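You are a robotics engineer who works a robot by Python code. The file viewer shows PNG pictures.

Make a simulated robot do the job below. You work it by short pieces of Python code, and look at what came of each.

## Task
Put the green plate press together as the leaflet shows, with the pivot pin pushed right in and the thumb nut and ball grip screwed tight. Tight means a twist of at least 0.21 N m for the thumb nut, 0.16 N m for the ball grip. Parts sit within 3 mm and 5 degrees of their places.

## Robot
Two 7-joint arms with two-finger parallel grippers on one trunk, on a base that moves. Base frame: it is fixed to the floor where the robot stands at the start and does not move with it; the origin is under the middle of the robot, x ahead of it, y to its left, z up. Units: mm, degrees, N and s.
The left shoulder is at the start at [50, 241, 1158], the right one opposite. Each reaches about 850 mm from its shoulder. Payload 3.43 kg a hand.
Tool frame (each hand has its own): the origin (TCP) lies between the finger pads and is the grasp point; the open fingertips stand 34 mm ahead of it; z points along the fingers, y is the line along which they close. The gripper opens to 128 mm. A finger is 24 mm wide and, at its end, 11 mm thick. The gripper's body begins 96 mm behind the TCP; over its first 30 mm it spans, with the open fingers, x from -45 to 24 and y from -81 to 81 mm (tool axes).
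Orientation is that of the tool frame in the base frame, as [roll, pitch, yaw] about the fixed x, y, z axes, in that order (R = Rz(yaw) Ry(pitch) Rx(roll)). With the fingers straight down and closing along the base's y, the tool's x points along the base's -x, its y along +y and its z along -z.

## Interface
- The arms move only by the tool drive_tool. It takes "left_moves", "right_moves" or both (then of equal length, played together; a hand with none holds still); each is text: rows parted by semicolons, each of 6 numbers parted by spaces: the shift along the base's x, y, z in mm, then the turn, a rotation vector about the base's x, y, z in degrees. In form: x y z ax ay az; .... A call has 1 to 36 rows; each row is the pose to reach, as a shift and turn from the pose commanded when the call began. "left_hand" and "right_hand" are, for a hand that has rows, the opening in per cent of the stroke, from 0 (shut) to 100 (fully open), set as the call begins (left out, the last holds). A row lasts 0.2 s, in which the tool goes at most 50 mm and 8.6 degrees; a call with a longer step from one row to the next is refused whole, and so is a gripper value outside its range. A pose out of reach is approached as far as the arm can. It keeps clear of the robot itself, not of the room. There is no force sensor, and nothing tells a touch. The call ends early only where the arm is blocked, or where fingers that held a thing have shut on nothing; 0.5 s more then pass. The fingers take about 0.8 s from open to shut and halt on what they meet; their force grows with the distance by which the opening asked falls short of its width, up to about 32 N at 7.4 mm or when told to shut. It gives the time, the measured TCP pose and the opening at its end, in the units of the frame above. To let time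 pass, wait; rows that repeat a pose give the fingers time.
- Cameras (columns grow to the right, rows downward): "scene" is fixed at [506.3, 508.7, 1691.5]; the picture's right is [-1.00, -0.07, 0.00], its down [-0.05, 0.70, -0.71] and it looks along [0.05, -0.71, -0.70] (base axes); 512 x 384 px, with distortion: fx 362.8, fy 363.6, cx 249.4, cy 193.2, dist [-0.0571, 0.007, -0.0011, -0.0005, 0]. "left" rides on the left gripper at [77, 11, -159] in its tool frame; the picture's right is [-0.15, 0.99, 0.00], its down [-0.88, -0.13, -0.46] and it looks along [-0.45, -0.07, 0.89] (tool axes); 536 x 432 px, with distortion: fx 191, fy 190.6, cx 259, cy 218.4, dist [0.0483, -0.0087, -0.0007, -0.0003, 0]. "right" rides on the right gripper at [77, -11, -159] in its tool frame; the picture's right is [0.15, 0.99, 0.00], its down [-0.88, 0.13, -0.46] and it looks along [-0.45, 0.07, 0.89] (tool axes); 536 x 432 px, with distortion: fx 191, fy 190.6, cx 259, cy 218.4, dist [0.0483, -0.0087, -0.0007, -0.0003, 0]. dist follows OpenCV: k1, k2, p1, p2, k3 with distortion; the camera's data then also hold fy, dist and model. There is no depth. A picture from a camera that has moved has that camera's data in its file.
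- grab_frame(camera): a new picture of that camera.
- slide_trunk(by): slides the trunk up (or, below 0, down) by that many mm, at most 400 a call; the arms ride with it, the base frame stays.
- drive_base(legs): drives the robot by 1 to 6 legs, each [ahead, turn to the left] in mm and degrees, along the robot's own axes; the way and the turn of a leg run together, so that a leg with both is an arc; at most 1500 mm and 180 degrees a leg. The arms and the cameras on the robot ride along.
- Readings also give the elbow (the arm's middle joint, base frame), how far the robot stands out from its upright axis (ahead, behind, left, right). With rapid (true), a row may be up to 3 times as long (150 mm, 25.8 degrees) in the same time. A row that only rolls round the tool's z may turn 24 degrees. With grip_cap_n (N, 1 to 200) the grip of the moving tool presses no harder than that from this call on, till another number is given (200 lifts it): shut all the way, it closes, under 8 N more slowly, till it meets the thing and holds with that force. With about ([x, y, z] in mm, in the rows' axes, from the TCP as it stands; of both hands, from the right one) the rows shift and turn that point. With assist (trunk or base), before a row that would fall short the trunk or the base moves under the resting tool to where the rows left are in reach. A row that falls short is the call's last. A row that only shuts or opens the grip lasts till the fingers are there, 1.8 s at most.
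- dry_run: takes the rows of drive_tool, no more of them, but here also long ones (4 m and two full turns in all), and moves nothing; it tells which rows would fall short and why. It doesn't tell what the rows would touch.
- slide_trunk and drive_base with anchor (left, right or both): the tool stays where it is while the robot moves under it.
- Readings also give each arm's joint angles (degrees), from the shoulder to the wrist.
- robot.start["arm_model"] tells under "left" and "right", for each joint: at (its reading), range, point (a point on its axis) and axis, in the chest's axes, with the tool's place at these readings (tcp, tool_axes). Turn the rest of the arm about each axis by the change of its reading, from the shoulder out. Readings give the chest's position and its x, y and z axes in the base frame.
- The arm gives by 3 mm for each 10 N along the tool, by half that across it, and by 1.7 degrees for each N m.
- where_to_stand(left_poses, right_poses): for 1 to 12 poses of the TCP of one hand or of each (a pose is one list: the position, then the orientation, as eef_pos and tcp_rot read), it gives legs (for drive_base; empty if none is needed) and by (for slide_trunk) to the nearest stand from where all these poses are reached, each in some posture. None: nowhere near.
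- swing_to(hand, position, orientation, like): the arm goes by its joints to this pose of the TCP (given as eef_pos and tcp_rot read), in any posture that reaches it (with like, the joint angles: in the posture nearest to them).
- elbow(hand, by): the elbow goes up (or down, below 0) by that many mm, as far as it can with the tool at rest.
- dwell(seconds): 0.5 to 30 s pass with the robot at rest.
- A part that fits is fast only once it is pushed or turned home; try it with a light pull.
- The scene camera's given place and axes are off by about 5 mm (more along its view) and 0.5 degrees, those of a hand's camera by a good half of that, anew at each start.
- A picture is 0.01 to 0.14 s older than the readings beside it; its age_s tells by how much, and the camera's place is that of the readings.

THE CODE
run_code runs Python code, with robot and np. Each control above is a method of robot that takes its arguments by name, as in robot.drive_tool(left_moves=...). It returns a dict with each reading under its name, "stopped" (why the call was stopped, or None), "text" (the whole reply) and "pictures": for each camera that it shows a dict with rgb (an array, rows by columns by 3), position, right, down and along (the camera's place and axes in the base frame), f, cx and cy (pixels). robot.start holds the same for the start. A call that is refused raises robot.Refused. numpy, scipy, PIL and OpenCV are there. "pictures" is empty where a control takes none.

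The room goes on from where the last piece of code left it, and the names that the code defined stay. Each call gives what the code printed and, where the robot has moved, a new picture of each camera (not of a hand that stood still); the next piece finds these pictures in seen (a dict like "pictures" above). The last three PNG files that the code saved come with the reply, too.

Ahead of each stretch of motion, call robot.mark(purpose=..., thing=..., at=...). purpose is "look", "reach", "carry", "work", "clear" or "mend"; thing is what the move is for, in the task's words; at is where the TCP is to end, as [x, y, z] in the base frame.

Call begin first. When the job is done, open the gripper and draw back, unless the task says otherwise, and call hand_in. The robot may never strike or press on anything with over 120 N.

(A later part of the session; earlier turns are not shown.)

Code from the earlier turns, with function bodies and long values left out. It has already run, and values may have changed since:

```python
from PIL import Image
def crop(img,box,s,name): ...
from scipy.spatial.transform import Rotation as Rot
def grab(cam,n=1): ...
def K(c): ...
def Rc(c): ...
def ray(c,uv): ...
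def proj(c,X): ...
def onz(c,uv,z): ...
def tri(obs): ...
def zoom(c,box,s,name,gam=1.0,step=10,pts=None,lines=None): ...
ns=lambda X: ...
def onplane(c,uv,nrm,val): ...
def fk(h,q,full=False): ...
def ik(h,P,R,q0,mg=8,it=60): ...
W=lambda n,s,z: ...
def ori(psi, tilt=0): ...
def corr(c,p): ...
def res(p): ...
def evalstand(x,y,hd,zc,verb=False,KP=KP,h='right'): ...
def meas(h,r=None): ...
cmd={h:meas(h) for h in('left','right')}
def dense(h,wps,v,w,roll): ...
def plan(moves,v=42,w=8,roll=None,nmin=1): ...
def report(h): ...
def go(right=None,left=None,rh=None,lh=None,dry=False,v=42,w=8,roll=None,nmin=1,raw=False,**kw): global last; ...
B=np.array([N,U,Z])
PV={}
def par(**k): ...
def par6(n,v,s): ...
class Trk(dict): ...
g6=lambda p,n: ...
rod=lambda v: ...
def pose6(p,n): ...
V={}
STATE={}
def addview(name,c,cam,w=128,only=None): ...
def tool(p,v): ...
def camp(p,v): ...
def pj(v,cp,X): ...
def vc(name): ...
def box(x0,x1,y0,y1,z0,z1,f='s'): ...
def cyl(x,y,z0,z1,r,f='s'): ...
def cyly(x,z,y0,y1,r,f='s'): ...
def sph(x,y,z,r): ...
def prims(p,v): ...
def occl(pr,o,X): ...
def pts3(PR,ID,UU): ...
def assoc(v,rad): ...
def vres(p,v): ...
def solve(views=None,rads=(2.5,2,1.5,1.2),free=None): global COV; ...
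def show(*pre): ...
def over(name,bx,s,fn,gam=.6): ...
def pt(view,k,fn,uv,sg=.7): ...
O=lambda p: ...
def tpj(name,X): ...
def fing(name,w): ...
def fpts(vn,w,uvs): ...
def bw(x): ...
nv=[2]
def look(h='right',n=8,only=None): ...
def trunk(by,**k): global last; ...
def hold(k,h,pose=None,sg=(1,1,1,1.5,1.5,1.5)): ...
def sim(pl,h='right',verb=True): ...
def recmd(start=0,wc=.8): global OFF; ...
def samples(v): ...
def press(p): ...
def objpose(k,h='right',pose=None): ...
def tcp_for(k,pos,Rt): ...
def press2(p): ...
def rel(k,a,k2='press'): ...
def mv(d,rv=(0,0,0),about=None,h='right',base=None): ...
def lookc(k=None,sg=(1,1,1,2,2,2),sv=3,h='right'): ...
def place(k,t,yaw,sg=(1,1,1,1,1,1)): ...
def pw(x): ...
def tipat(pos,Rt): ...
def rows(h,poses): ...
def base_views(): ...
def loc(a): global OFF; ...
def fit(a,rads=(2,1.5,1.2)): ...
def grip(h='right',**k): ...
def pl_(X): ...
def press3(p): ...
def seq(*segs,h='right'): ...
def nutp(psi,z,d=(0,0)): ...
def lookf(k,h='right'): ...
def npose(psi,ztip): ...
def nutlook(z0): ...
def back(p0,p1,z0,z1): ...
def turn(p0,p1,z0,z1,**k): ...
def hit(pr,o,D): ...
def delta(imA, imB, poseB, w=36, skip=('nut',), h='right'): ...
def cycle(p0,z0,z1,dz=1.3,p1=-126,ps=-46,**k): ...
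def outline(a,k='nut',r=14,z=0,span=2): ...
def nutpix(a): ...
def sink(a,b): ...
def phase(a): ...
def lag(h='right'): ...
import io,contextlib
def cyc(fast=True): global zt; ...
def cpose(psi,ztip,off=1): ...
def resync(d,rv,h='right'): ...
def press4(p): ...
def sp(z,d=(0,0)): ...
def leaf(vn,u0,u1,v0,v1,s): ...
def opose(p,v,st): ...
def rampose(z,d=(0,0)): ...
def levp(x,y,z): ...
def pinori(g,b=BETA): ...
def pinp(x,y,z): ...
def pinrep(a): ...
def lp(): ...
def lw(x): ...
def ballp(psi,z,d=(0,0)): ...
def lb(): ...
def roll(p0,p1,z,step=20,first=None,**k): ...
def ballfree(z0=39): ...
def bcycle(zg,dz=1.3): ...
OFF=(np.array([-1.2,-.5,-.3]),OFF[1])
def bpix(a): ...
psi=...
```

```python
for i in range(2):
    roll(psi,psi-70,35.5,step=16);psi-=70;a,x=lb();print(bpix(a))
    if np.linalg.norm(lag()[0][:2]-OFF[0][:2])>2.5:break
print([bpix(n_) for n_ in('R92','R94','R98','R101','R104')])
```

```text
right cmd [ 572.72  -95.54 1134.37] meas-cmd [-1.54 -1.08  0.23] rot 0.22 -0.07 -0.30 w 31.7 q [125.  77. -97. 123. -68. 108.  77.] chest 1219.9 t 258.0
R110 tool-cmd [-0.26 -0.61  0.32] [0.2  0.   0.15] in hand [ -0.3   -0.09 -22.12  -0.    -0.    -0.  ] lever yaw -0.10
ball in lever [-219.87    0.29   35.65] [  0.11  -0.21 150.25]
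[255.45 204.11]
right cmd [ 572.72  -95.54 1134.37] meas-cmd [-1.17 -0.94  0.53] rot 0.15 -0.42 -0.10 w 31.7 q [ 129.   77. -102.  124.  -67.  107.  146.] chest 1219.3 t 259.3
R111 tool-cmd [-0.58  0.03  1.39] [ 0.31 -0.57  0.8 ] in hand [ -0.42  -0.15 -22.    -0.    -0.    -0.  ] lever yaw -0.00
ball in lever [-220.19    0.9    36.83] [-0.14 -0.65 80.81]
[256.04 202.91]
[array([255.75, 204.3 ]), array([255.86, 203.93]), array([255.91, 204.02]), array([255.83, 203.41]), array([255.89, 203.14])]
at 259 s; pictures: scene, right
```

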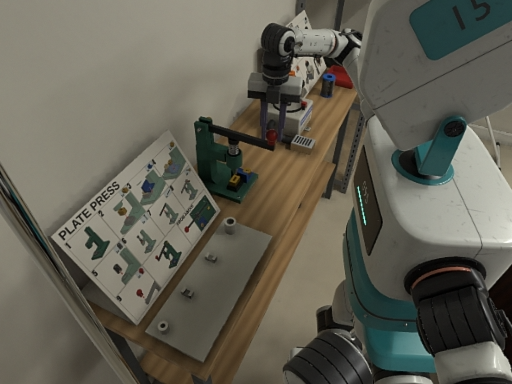

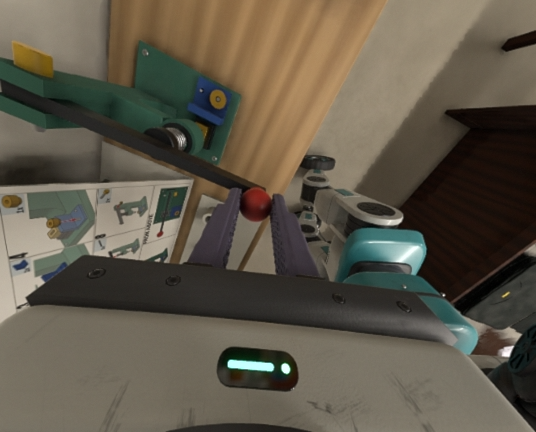

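```python
go(right=[ballp(-75,36.8)],rh=42);a,x=ballfree(37)
roll(-75,205,36.8,step=23.5);grip()
hold('ball','right',(cmd['right'][0]+bw(OFF[0]),ori(205)),sg=(1.2,1.2,.5,.3,.3,.01));a,x=lb()
print(bpix(a));psi=205
for i in range(2):
    roll(psi,psi-60,35.2,step=14);psi-=60;a,x=lb();print(bpix(a))
    if np.linalg.norm(lag()[0][:2]-OFF[0][:2])>2.5:break
```

```text
right cmd [ 572.72  -95.54 1135.67] meas-cmd [-0.6  -1.03 -1.07] rot -0.05 -0.06 -0.30 w 41.6 q [ 129.   76. -102.  123.  -67.  107.  146.] chest 1219.3 t 260.1
R112 free tool-cmd [-0.13 -0.35  0.08] [ 0.11 -0.13 -0.44] lever [ 791.2   -97.38 1075.73    0.02   -0.13   -0.06] scene centroid 271.43 137.29
ball in lever [-220.32    0.71   36.65] [-0.02  0.13  0.06]
right cmd [ 572.72  -95.54 1135.67] meas-cmd [-1.15 -0.71 -0.57] rot 0.13 -0.30 0.10 w 41.6 q [ 119.   77.  -90.  124.  -68.  109. -133.] chest 1219.9 t 263.0
right cmd [ 572.72  -95.54 1135.67] meas-cmd [-1.   -0.55  0.43] rot 0.13 -0.30 -0.10 w 31.4 q [ 119.   77.  -90.  124.  -68.  109. -133.] chest 1219.9 t 263.9
R114 tool-cmd [ 0.23  1.1  -0.02] [ 0.04 -0.22 -0.18] in hand [ -0.38  -0.05 -23.26  -0.     0.    -0.  ] lever yaw -0.36
ball in lever [-220.01    0.88   35.46] [ 0.02 -0.19  0.18]
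[255.57 203.67]
right cmd [ 572.72  -95.54 1134.07] meas-cmd [-2.17 -0.58  0.63] rot -0.22 -0.22 0.70 w 31.8 q [118.  76. -89. 124. -68. 110. -74.] chest 1219.9 t 265.3
R115 tool-cmd [ 0.34 -0.31  1.16] [-0.13 -0.4   0.83] in hand [ -0.08   0.89 -22.86  -0.    -0.    -0.  ] lever yaw 0.25
ball in lever [-218.7     2.34   35.45] [  0.05  -0.42 -59.42]
[255.19 203.16]
right cmd [ 572.72  -95.54 1134.07] meas-cmd [-2.17 -2.2  -1.27] rot -0.17 0.06 1.00 w 31.9 q [123.  76. -95. 123. -68. 108. -14.] chest 1220.6 t 266.6
R116 tool-cmd [-1.51 -0.87  1.49] [-0.13 -0.04  0.02] in hand [ -0.69   1.66 -22.83  -0.    -0.    -0.  ] lever yaw 0.46
ball in lever [-219.63    1.84   35.81] [  -0.09   -0.16 -120.44]
[256.31 198.75]
at 267 s; pictures: scene, right
```

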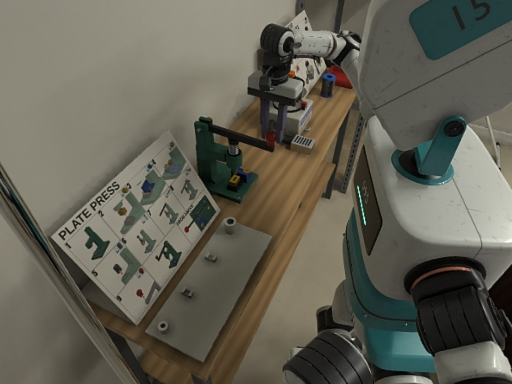

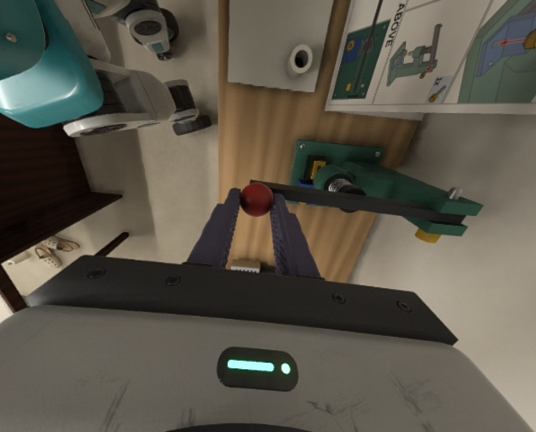

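```python
def fitlever(yaw0,ball=True,scene=True):
    with contextlib.redirect_stdout(io.StringIO()) as f:
        ln='Plv%d'%(nv[0]+1);par6(ln,list(pw([100,0,207]))+[0,0,yaw0],(.4,.7,.4,.3,.4,1.5));STATE['lever']=(ln,)
        nm='Pbl%d'%(nv[0]+1);par6(nm,list(lw([-220,0,36.4]))+[0,0,0],(1,1,1,.01,.01,.01));STATE['ball']=(nm,)
        a=look(n=8);V[a]['contact']=True;par6('v'+a,[0]*6,[.8]*3+[.2,.2,.6]);vs=[a]
        if scene:sa=look('scene',14,only=['lever','ball']);V[sa]['contact']=True;vs.append(sa);V[sa]['mask']=[(255,100,265,141),(277.5,100,290,142)]
        solve(vs,free=['v'+a+'_',nm+'_',ln+'_','Ppin_'],rads=(3,3,2.5,2,1.5,1.2))
    rel('lever',a);rel('pin',a);rel('ball',a,'lever');tp,tR=tool(PV,V[a]);print('tool',pl_(tp),'cmd',pl_(ns(cmd['right'][0])+OFF[0]));return a,rel('ball',a)
a,x=fitlever(-1);over(a,(220,130,500,260),5,'a.png')
```

```text
lever in press [100.     0.22 206.85] [-0.   -0.41 -1.53]
pin in press [ 99.69 -36.27 207.16] [90.   -0.15 -0.17]
ball in lever [-220.12   -0.4    37.32] [0.   0.41 1.31]
tool [-120.72    1.02  267.17] cmd [-119.4     2.34  264.94]
ball in press [-120.31    5.7   242.61] [-0.    0.   -0.21]
at 267 s; pictures: a.png
```

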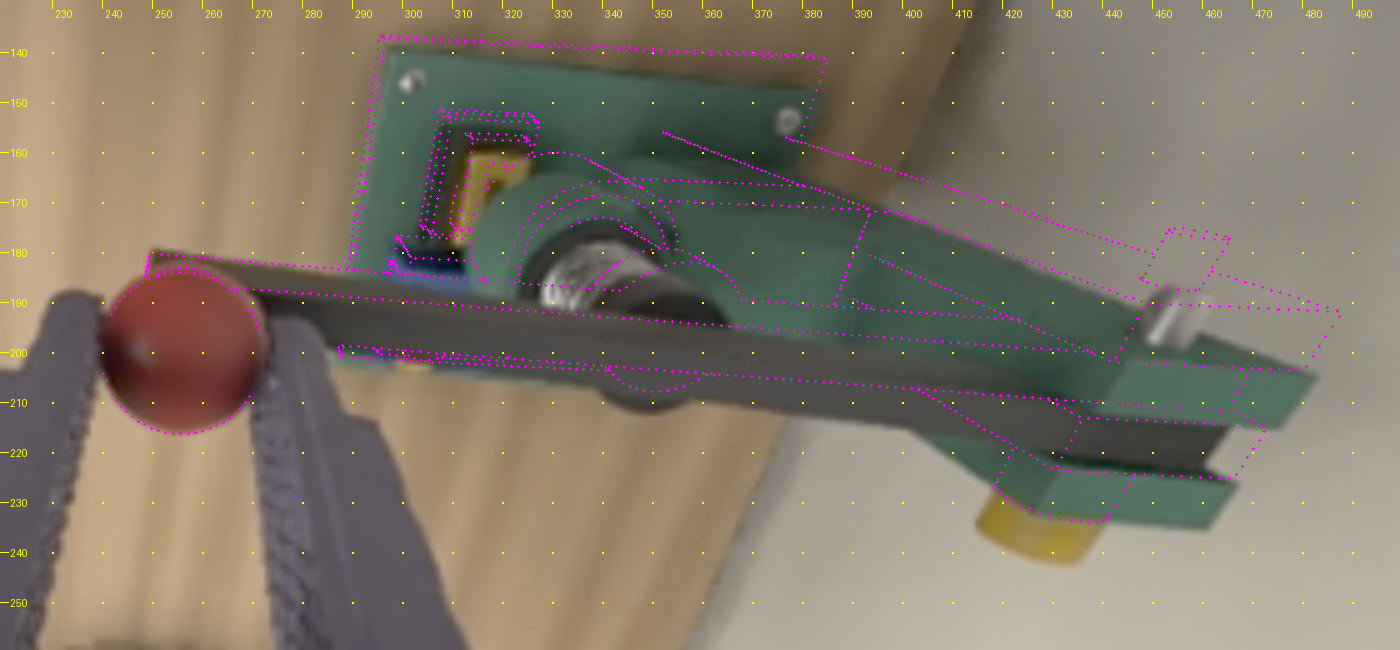

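```python
PARENT={}
def pose6(p,n):
    v=g6(p,n);t,R=v[:3],rod([v[3],v[4],0])@rod([0,0,v[5]])
    if n in PARENT:
        t0,R0_=pose6(p,PARENT[n]);return t0+R0_@t,R0_@R
    return t,R
def assembly(tag,init,ly=0):
    P_='A%s'%tag;par6(P_+'press',init,(5,5,.05,.01,.01,3));STATE['press']=(P_+'press',)
    for k,v_,s_,pa in[('die',[0,0,34.2,0,0,0],[1,1,1,1,1,1],'press'),('fence',[1.3,-29.3,-.5,0,0,0],[1,1,1,.5,.5,1],'press'),('nut',[-12,-65.6,22.1,0,0,0],[.5,.5,1,.01,.01,.01],'press'),('spring',[0,0,179.6,0,0,0],[1,1,1,.5,.5,.01],'press'),('ram',[0,0,195.3,0,0,0],[.5,.5,1,.2,.2,.01],'press'),
        ('lever',[100,0,207,0,0,ly],[.5,.7,.4,.3,.4,1.5],'press'),('pin',[99.8,-35.2,207.2,90,0,0],[.5,2,.5,.3,.3,.01],'press'),('ball',[-220,0,36.5,0,0,0],[.7,.7,1.5,.01,.01,.01],'lever')]:
        par6(P_+k,v_,s_);PARENT[P_+k]=P_+pa;STATE[k]=(P_+k,)
    return P_
def check(tag,init,ly=0,mask=[],extra=[]):
    global PRESS
    P_=assembly(tag,init,ly);PRESS=P_+'press'
    a=look(n=8);V[a]['contact']=True;par6('v'+a,[0]*6,[.8]*3+[.2,.2,.6]);sa=look('scene',14);V[sa]['contact']=True;V[sa]['mask']=mask+[(180,172,209,200)]
    solve([a,sa],free=['v'+a+'_',PRESS],rads=(5,4,3,3,2))
    solve([a,sa],free=['v'+a+'_',P_],rads=(3,3,2.5,2,1.5,1.2));show(*[P_+k for k in('press','die','fence','nut','spring','ram','lever','pin','ball')]);rel('ball',a);return a,sa
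a,sa=check('1',[691,-101.5,PV['Tpress_2'],0,0,-3],mask=[(255,100,265,141),(277.5,100,290,142)])
over(a,(220,130,500,260),5,'a.png');over(sa,(185,100,300,210),9,'b.png')
```

```text
R119 camtool-cmd [-2.33 -1.36  0.8 ]
{'R119': (707, 0.29), 'S120': (494, 0.22)}
{'R119': (733, 0.18), 'S120': (495, 0.17)}
A1press _0=690.84(0.3) _1=-97.95(0.3) _2=868.83(0.0) _5=-0.12(0.1)
A1die _0=-0.81(0.5) _1=-0.00(1.0) _2=33.97(1.0) _3=-0.06(1.0) _4=-0.05(1.0) _5=0.21(1.0)
A1fence _0=1.30(1.0) _1=-29.50(0.6) _2=-0.42(0.8) _3=0.03(0.5) _4=0.00(0.5) _5=0.01(1.0)
A1nut _0=-12.00(0.5) _1=-65.60(0.5) _2=22.10(1.0)
A1spring _0=0.31(0.9) _1=0.28(0.5) _2=179.86(0.8) _3=0.07(0.5) _4=-0.02(0.5)
A1ram _0=-0.49(0.4) _1=0.01(0.3) _2=194.29(0.6) _3=0.01(0.2) _4=0.01(0.2)
A1lever _0=100.05(0.3) _1=-0.18(0.3) _2=207.23(0.3) _3=0.05(0.3) _4=-0.31(0.2) _5=-1.95(0.2)
A1pin _0=99.73(0.4) _1=-35.42(0.3) _2=207.13(0.4) _3=90.12(0.3) _4=-0.08(0.3)
A1ball _0=-220.24(0.4) _1=-0.34(0.5) _2=37.02(0.9)
ball in press [-120.27    6.92  243.06] [ 0.05 -0.31 -1.95]
at 267 s; pictures: a.png, b.png
```

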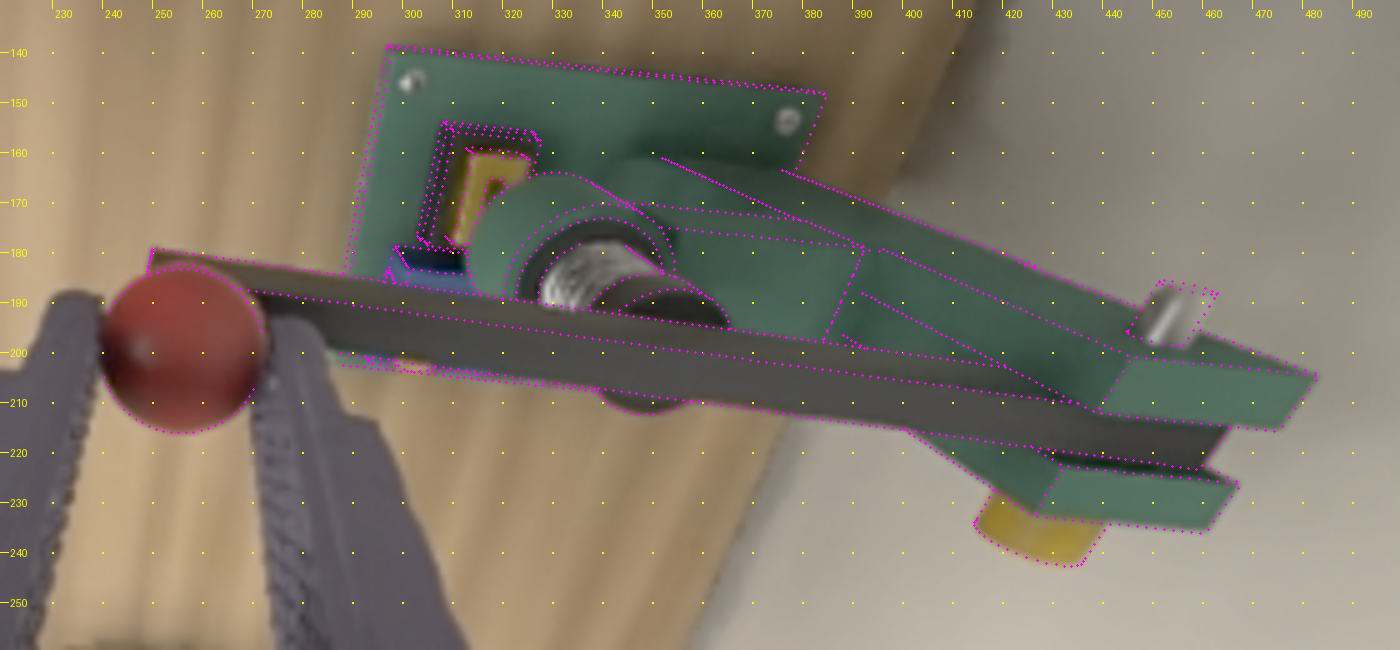

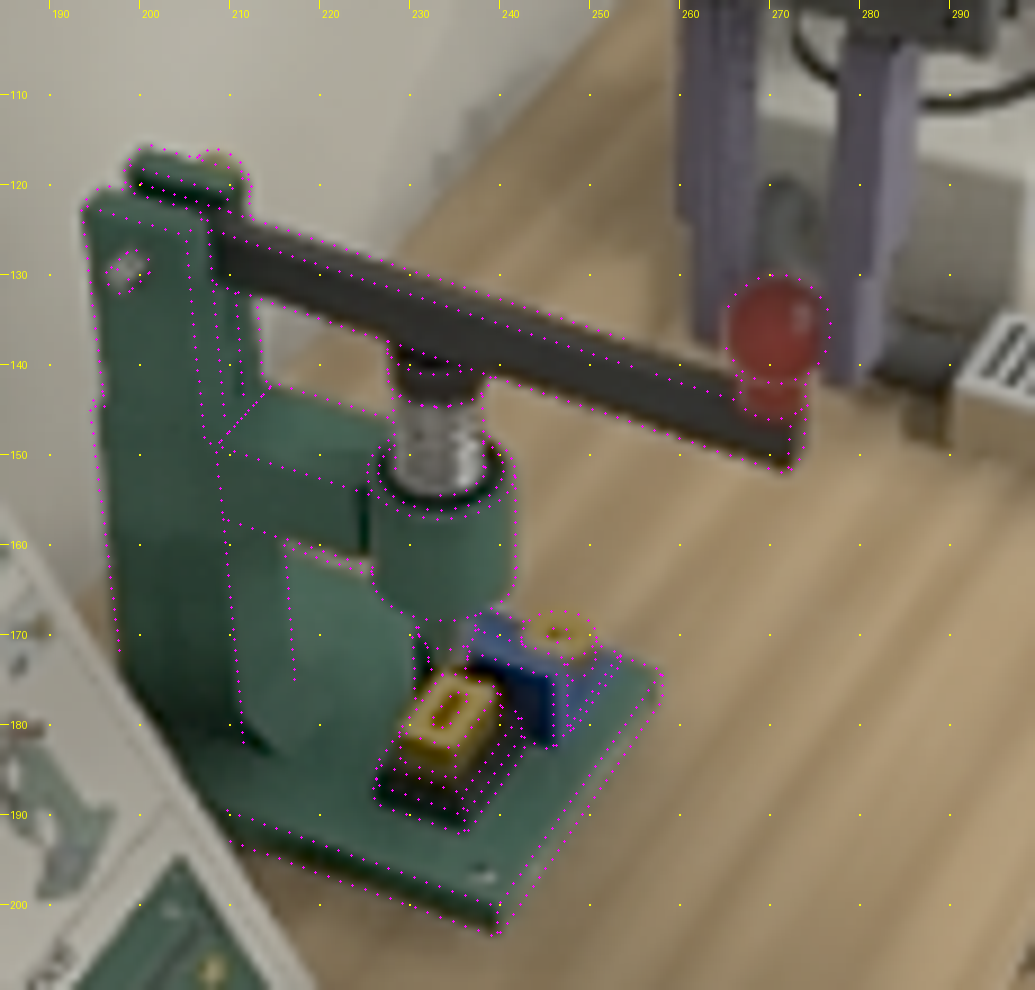

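```python
tp,tR=tool(PV,V[a]);print(Rot.from_matrix(tR@(B@cmd['right'][1]).T).as_rotvec(degrees=True),pl_(tp))
by=pl_(pose6(PV,'A1ball')[0]);off=by-pl_(tp);cy=pl_(ns(cmd['right'][0])+OFF[0]);d=[-120.1-off[0]-cy[0],-off[1]-cy[1],1.2];print(by,d)
t=mv(d,[0,0,3.5]);robot.mark(purpose='work',thing='lever',at=list(t[0]))
go(right=[t],v=3)
a,sa=check('2',g6(PV,'Tpress'),mask=[(255,100,265,141),(277.5,100,290,142)])
tp,tR=tool(PV,V[a]);print(Rot.from_matrix(tR@(B@cmd['right'][1]).T).as_rotvec(degrees=True),tp-ns(cmd['right'][0])-OFF[0])
over(a,(220,130,500,260),5,'a.png')
```

```text
[-0.24  0.21  2.74] [-120.29    1.68  265.41]
[-120.32    7.6   243.07] [np.float64(-0.6639885031804766), np.float64(-8.259839011949301), 1.2]
right cmd [ 572.05 -103.8  1135.27] meas-cmd [-1.35 -0.86 -0.17] rot -0.47 0.26 -0.10 w 31.6 q [123.  78. -95. 123. -68. 110. -18.] chest 1220.6 t 267.6
R121 camtool-cmd [-0.93 -0.57 -2.1 ]
{'R121': (752, 0.21), 'S122': (474, 0.14)}
{'R121': (754, 0.18), 'S122': (474, 0.17)}
A2press _0=690.75(0.3) _1=-97.83(0.3) _2=868.83(0.0) _5=0.17(0.1)
A2die _0=-0.69(0.5) _1=-0.00(1.0) _2=34.00(1.0) _3=-0.00(1.0) _4=-0.04(1.0) _5=0.01(0.9)
A2fence _0=1.30(1.0) _1=-29.35(0.6) _2=-0.41(0.9) _3=0.01(0.5) _4=-0.00(0.5) _5=-0.01(1.0)
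A2nut _0=-12.00(0.5) _1=-65.60(0.5) _2=22.10(1.0)
A2spring _0=1.56(0.6) _1=-0.08(0.4) _2=180.21(0.7) _3=-0.07(0.5) _4=-0.24(0.5)
A2ram _0=-0.51(0.4) _1=-0.16(0.3) _2=194.73(0.6) _3=0.01(0.2) _4=0.01(0.2)
A2lever _0=99.90(0.3) _1=0.32(0.3) _2=206.90(0.3) _3=0.04(0.3) _4=-0.13(0.2) _5=0.01(0.2)
A2pin _0=99.69(0.4) _1=-35.38(0.3) _2=207.06(0.4) _3=90.14(0.3) _4=-0.09(0.3)
A2ball _0=-220.09(0.5) _1=-0.37(0.5) _2=36.84(0.9)
ball in press [-120.28   -0.12  243.23] [ 0.04 -0.13  0.01]
[-0.32  0.32 -0.38] [-0.31 -0.44 -0.81]
at 268 s; pictures: scene, right, a.png
```

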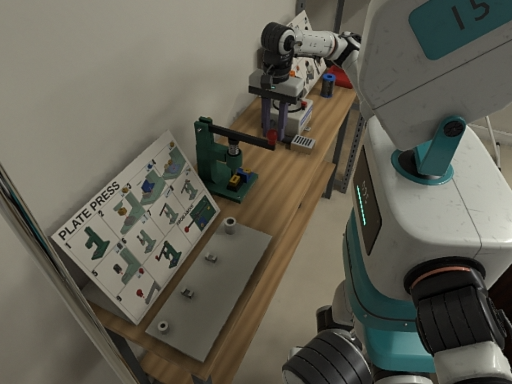

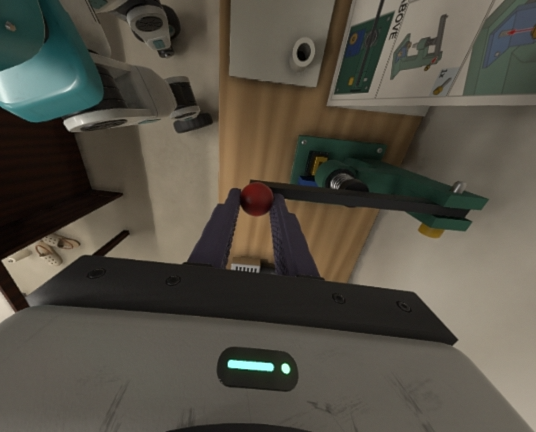

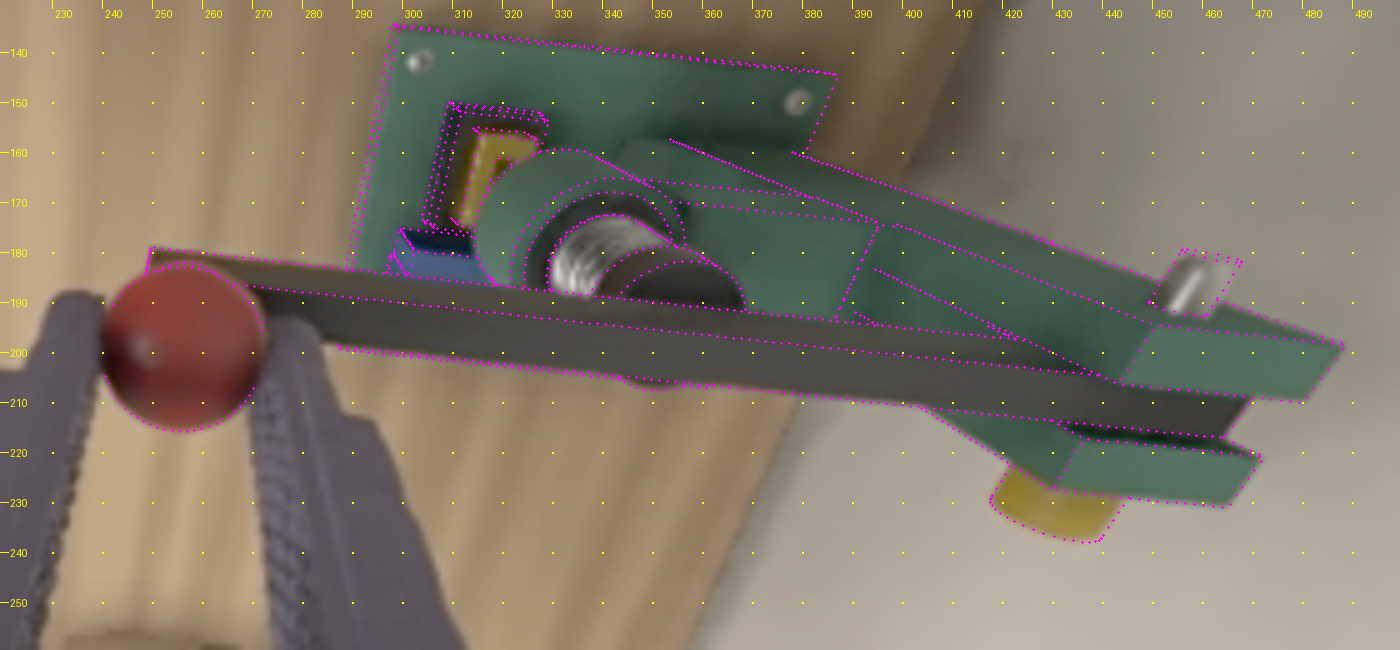

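```python
end=(bw([585,90,1185]),ori(-0+88,0))
robot.mark(purpose='clear',thing='ball grip',at=list(end[0]))
go(right=[cmd['right']],rh=80)
go(right=seq(([mv([0,0,14]),mv([0,25,42])],dict(v=18)),([end],{})),raw=True)
a,sa=check('3',g6(PV,'Tpress'))
over(sa,(185,100,300,210),9,'b.png');zoom(V[sa]['c'],(185,100,300,210),9,'c.png',.6,step=0)
d=np.abs(V[sa]['img']/V[sa]['img'][20:100,20:150].mean()-V['S0']['img']/V['S0']['img'][20:100,20:150].mean()).mean(2)
Image.fromarray((d*600).clip(0,255).astype(np.uint8)).resize((1024,768)).save('a.png')
```

```text
right cmd [ 572.05 -103.8  1135.27] meas-cmd [-1.63 -0.97  0.33] rot -0.08 -0.15 0.00 w 79.6 q [123.  78. -94. 124. -68. 109. -18.] chest 1220.7 t 268.5
right cmd [ 585.   90. 1185.] meas-cmd [-1.09  0.72 -1.3 ] rot -0.30 0.01 -0.20 w 79.6 q [122.  39. -93. 103. -62. 101.  -1.] chest 1222.1 t 270.6
R123 camtool-cmd [-2.22  0.31 -1.35]
{'R123': (295, 0.12), 'S124': (466, 0.14)}
{'R123': (291, 0.09), 'S124': (458, 0.17)}
A3press _0=690.77(0.4) _1=-98.35(0.4) _2=868.83(0.0) _5=0.52(0.4)
A3die _0=-0.86(0.7) _1=0.31(0.7) _2=33.83(0.9) _3=-0.07(1.0) _4=-0.02(1.0) _5=0.07(1.0)
A3fence _0=1.30(1.0) _1=-29.15(0.8) _2=-0.59(0.9) _3=-0.02(0.5) _4=-0.01(0.5) _5=-0.07(1.0)
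A3nut _0=-11.93(0.5) _1=-65.49(0.5) _2=21.83(0.9)
A3spring _0=0.00(1.0) _1=0.00(1.0) _2=179.60(1.0) _3=0.00(0.5) _4=0.00(0.5)
A3ram _0=0.00(0.5) _1=0.00(0.5) _2=195.30(1.0) _3=0.00(0.2) _4=0.00(0.2)
A3lever _0=99.79(0.5) _1=0.10(0.7) _2=206.90(0.4) _3=0.02(0.3) _4=-0.30(0.3) _5=-0.03(0.5)
A3pin _0=99.80(0.5) _1=-35.20(2.0) _2=207.20(0.5) _3=90.00(0.3) _4=0.00(0.3)
A3ball _0=-220.41(0.6) _1=-0.20(0.7) _2=36.91(1.0)
ball in press [-120.81    0.01  242.64] [ 0.02 -0.3  -0.03]
at 271 s; pictures: scene, right, b.png, c.png, a.png
```

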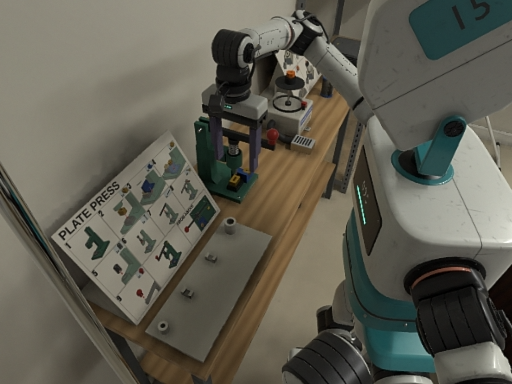

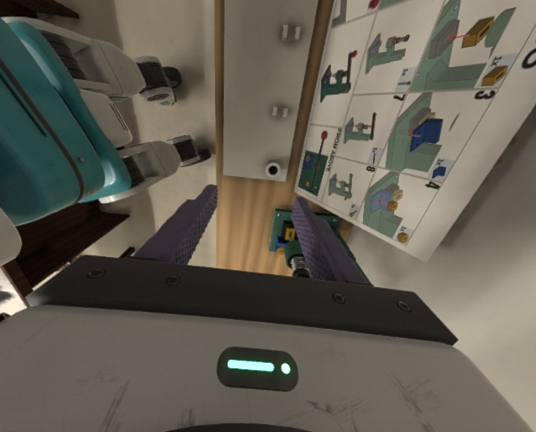

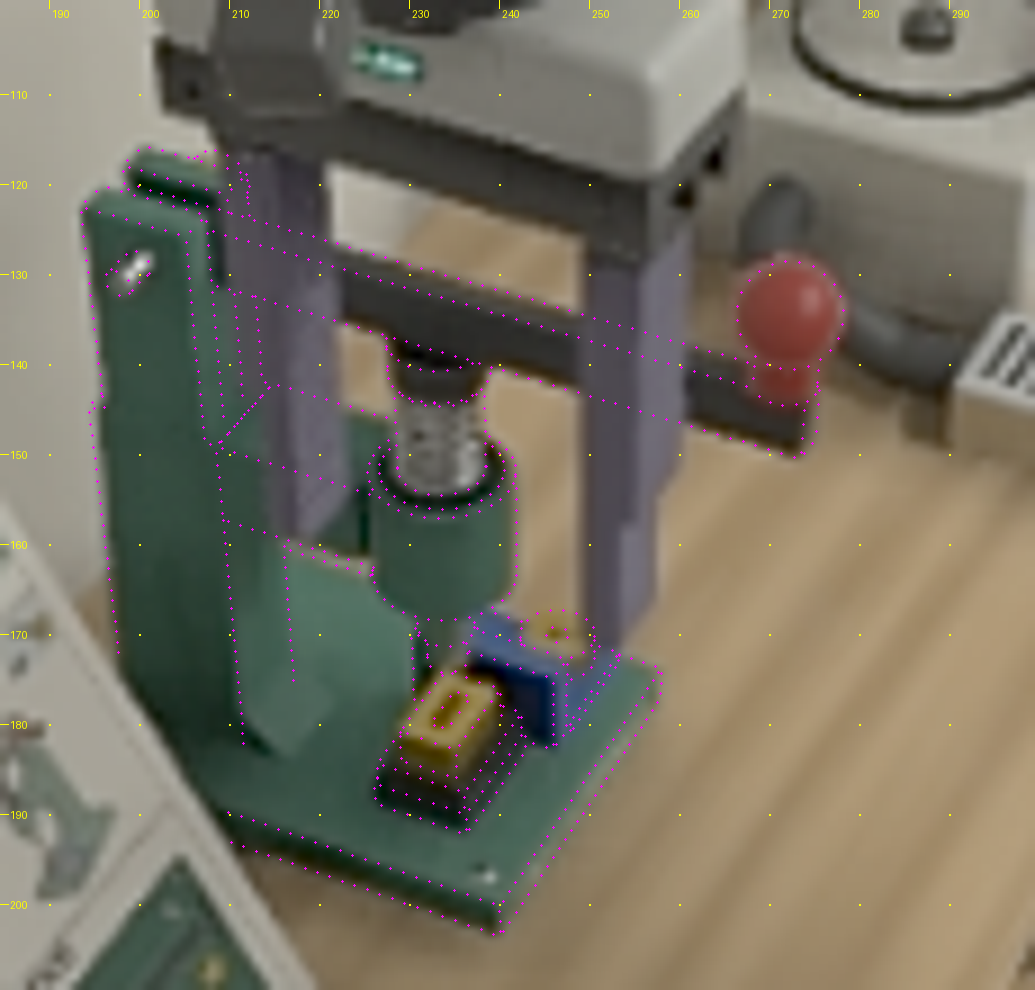

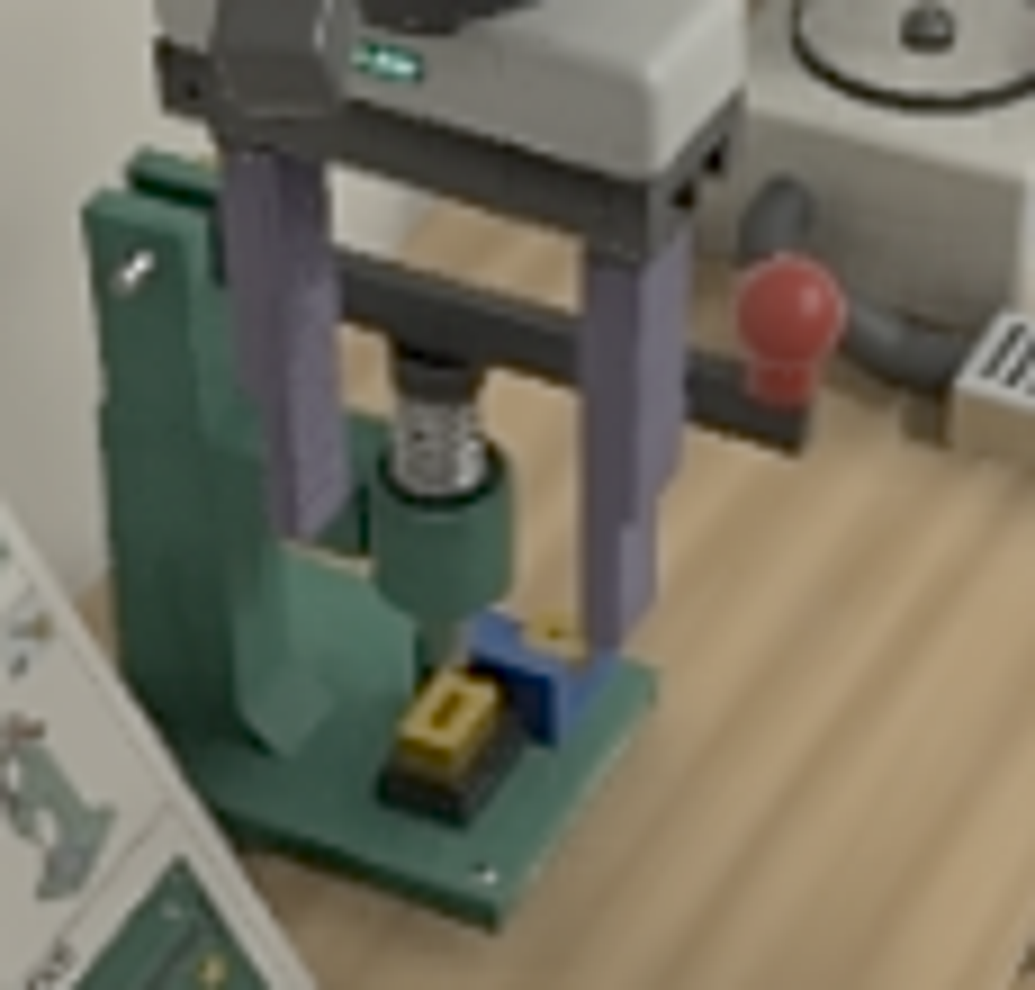

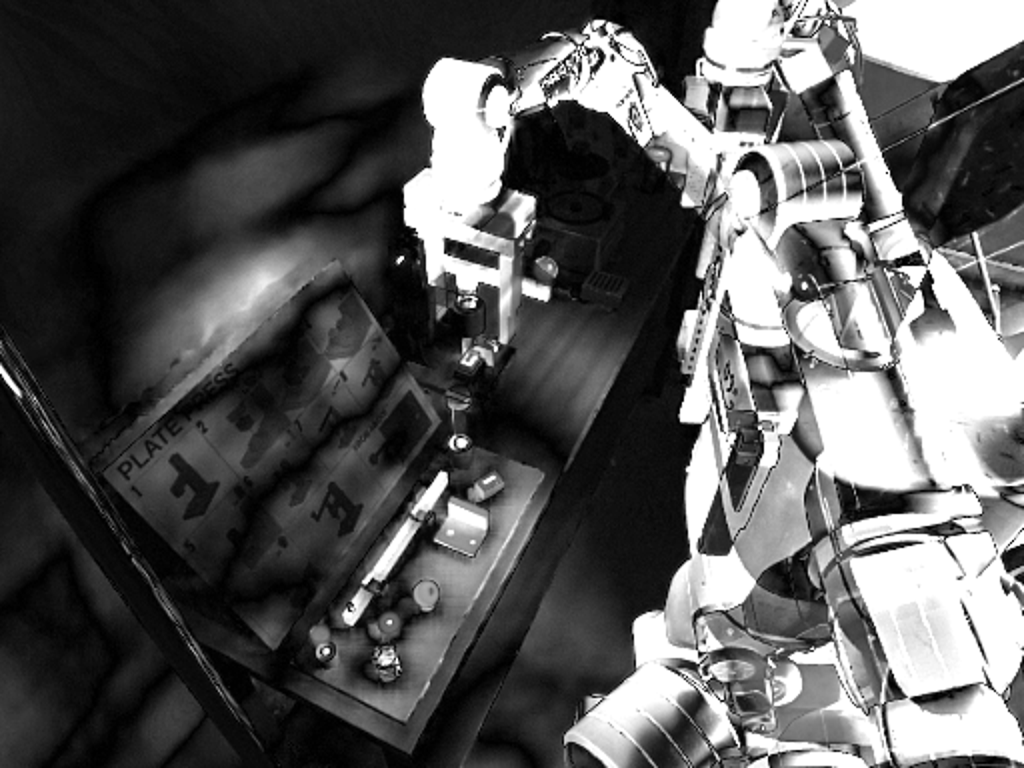

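Request:
hand_in()

```text
Handed in.
```

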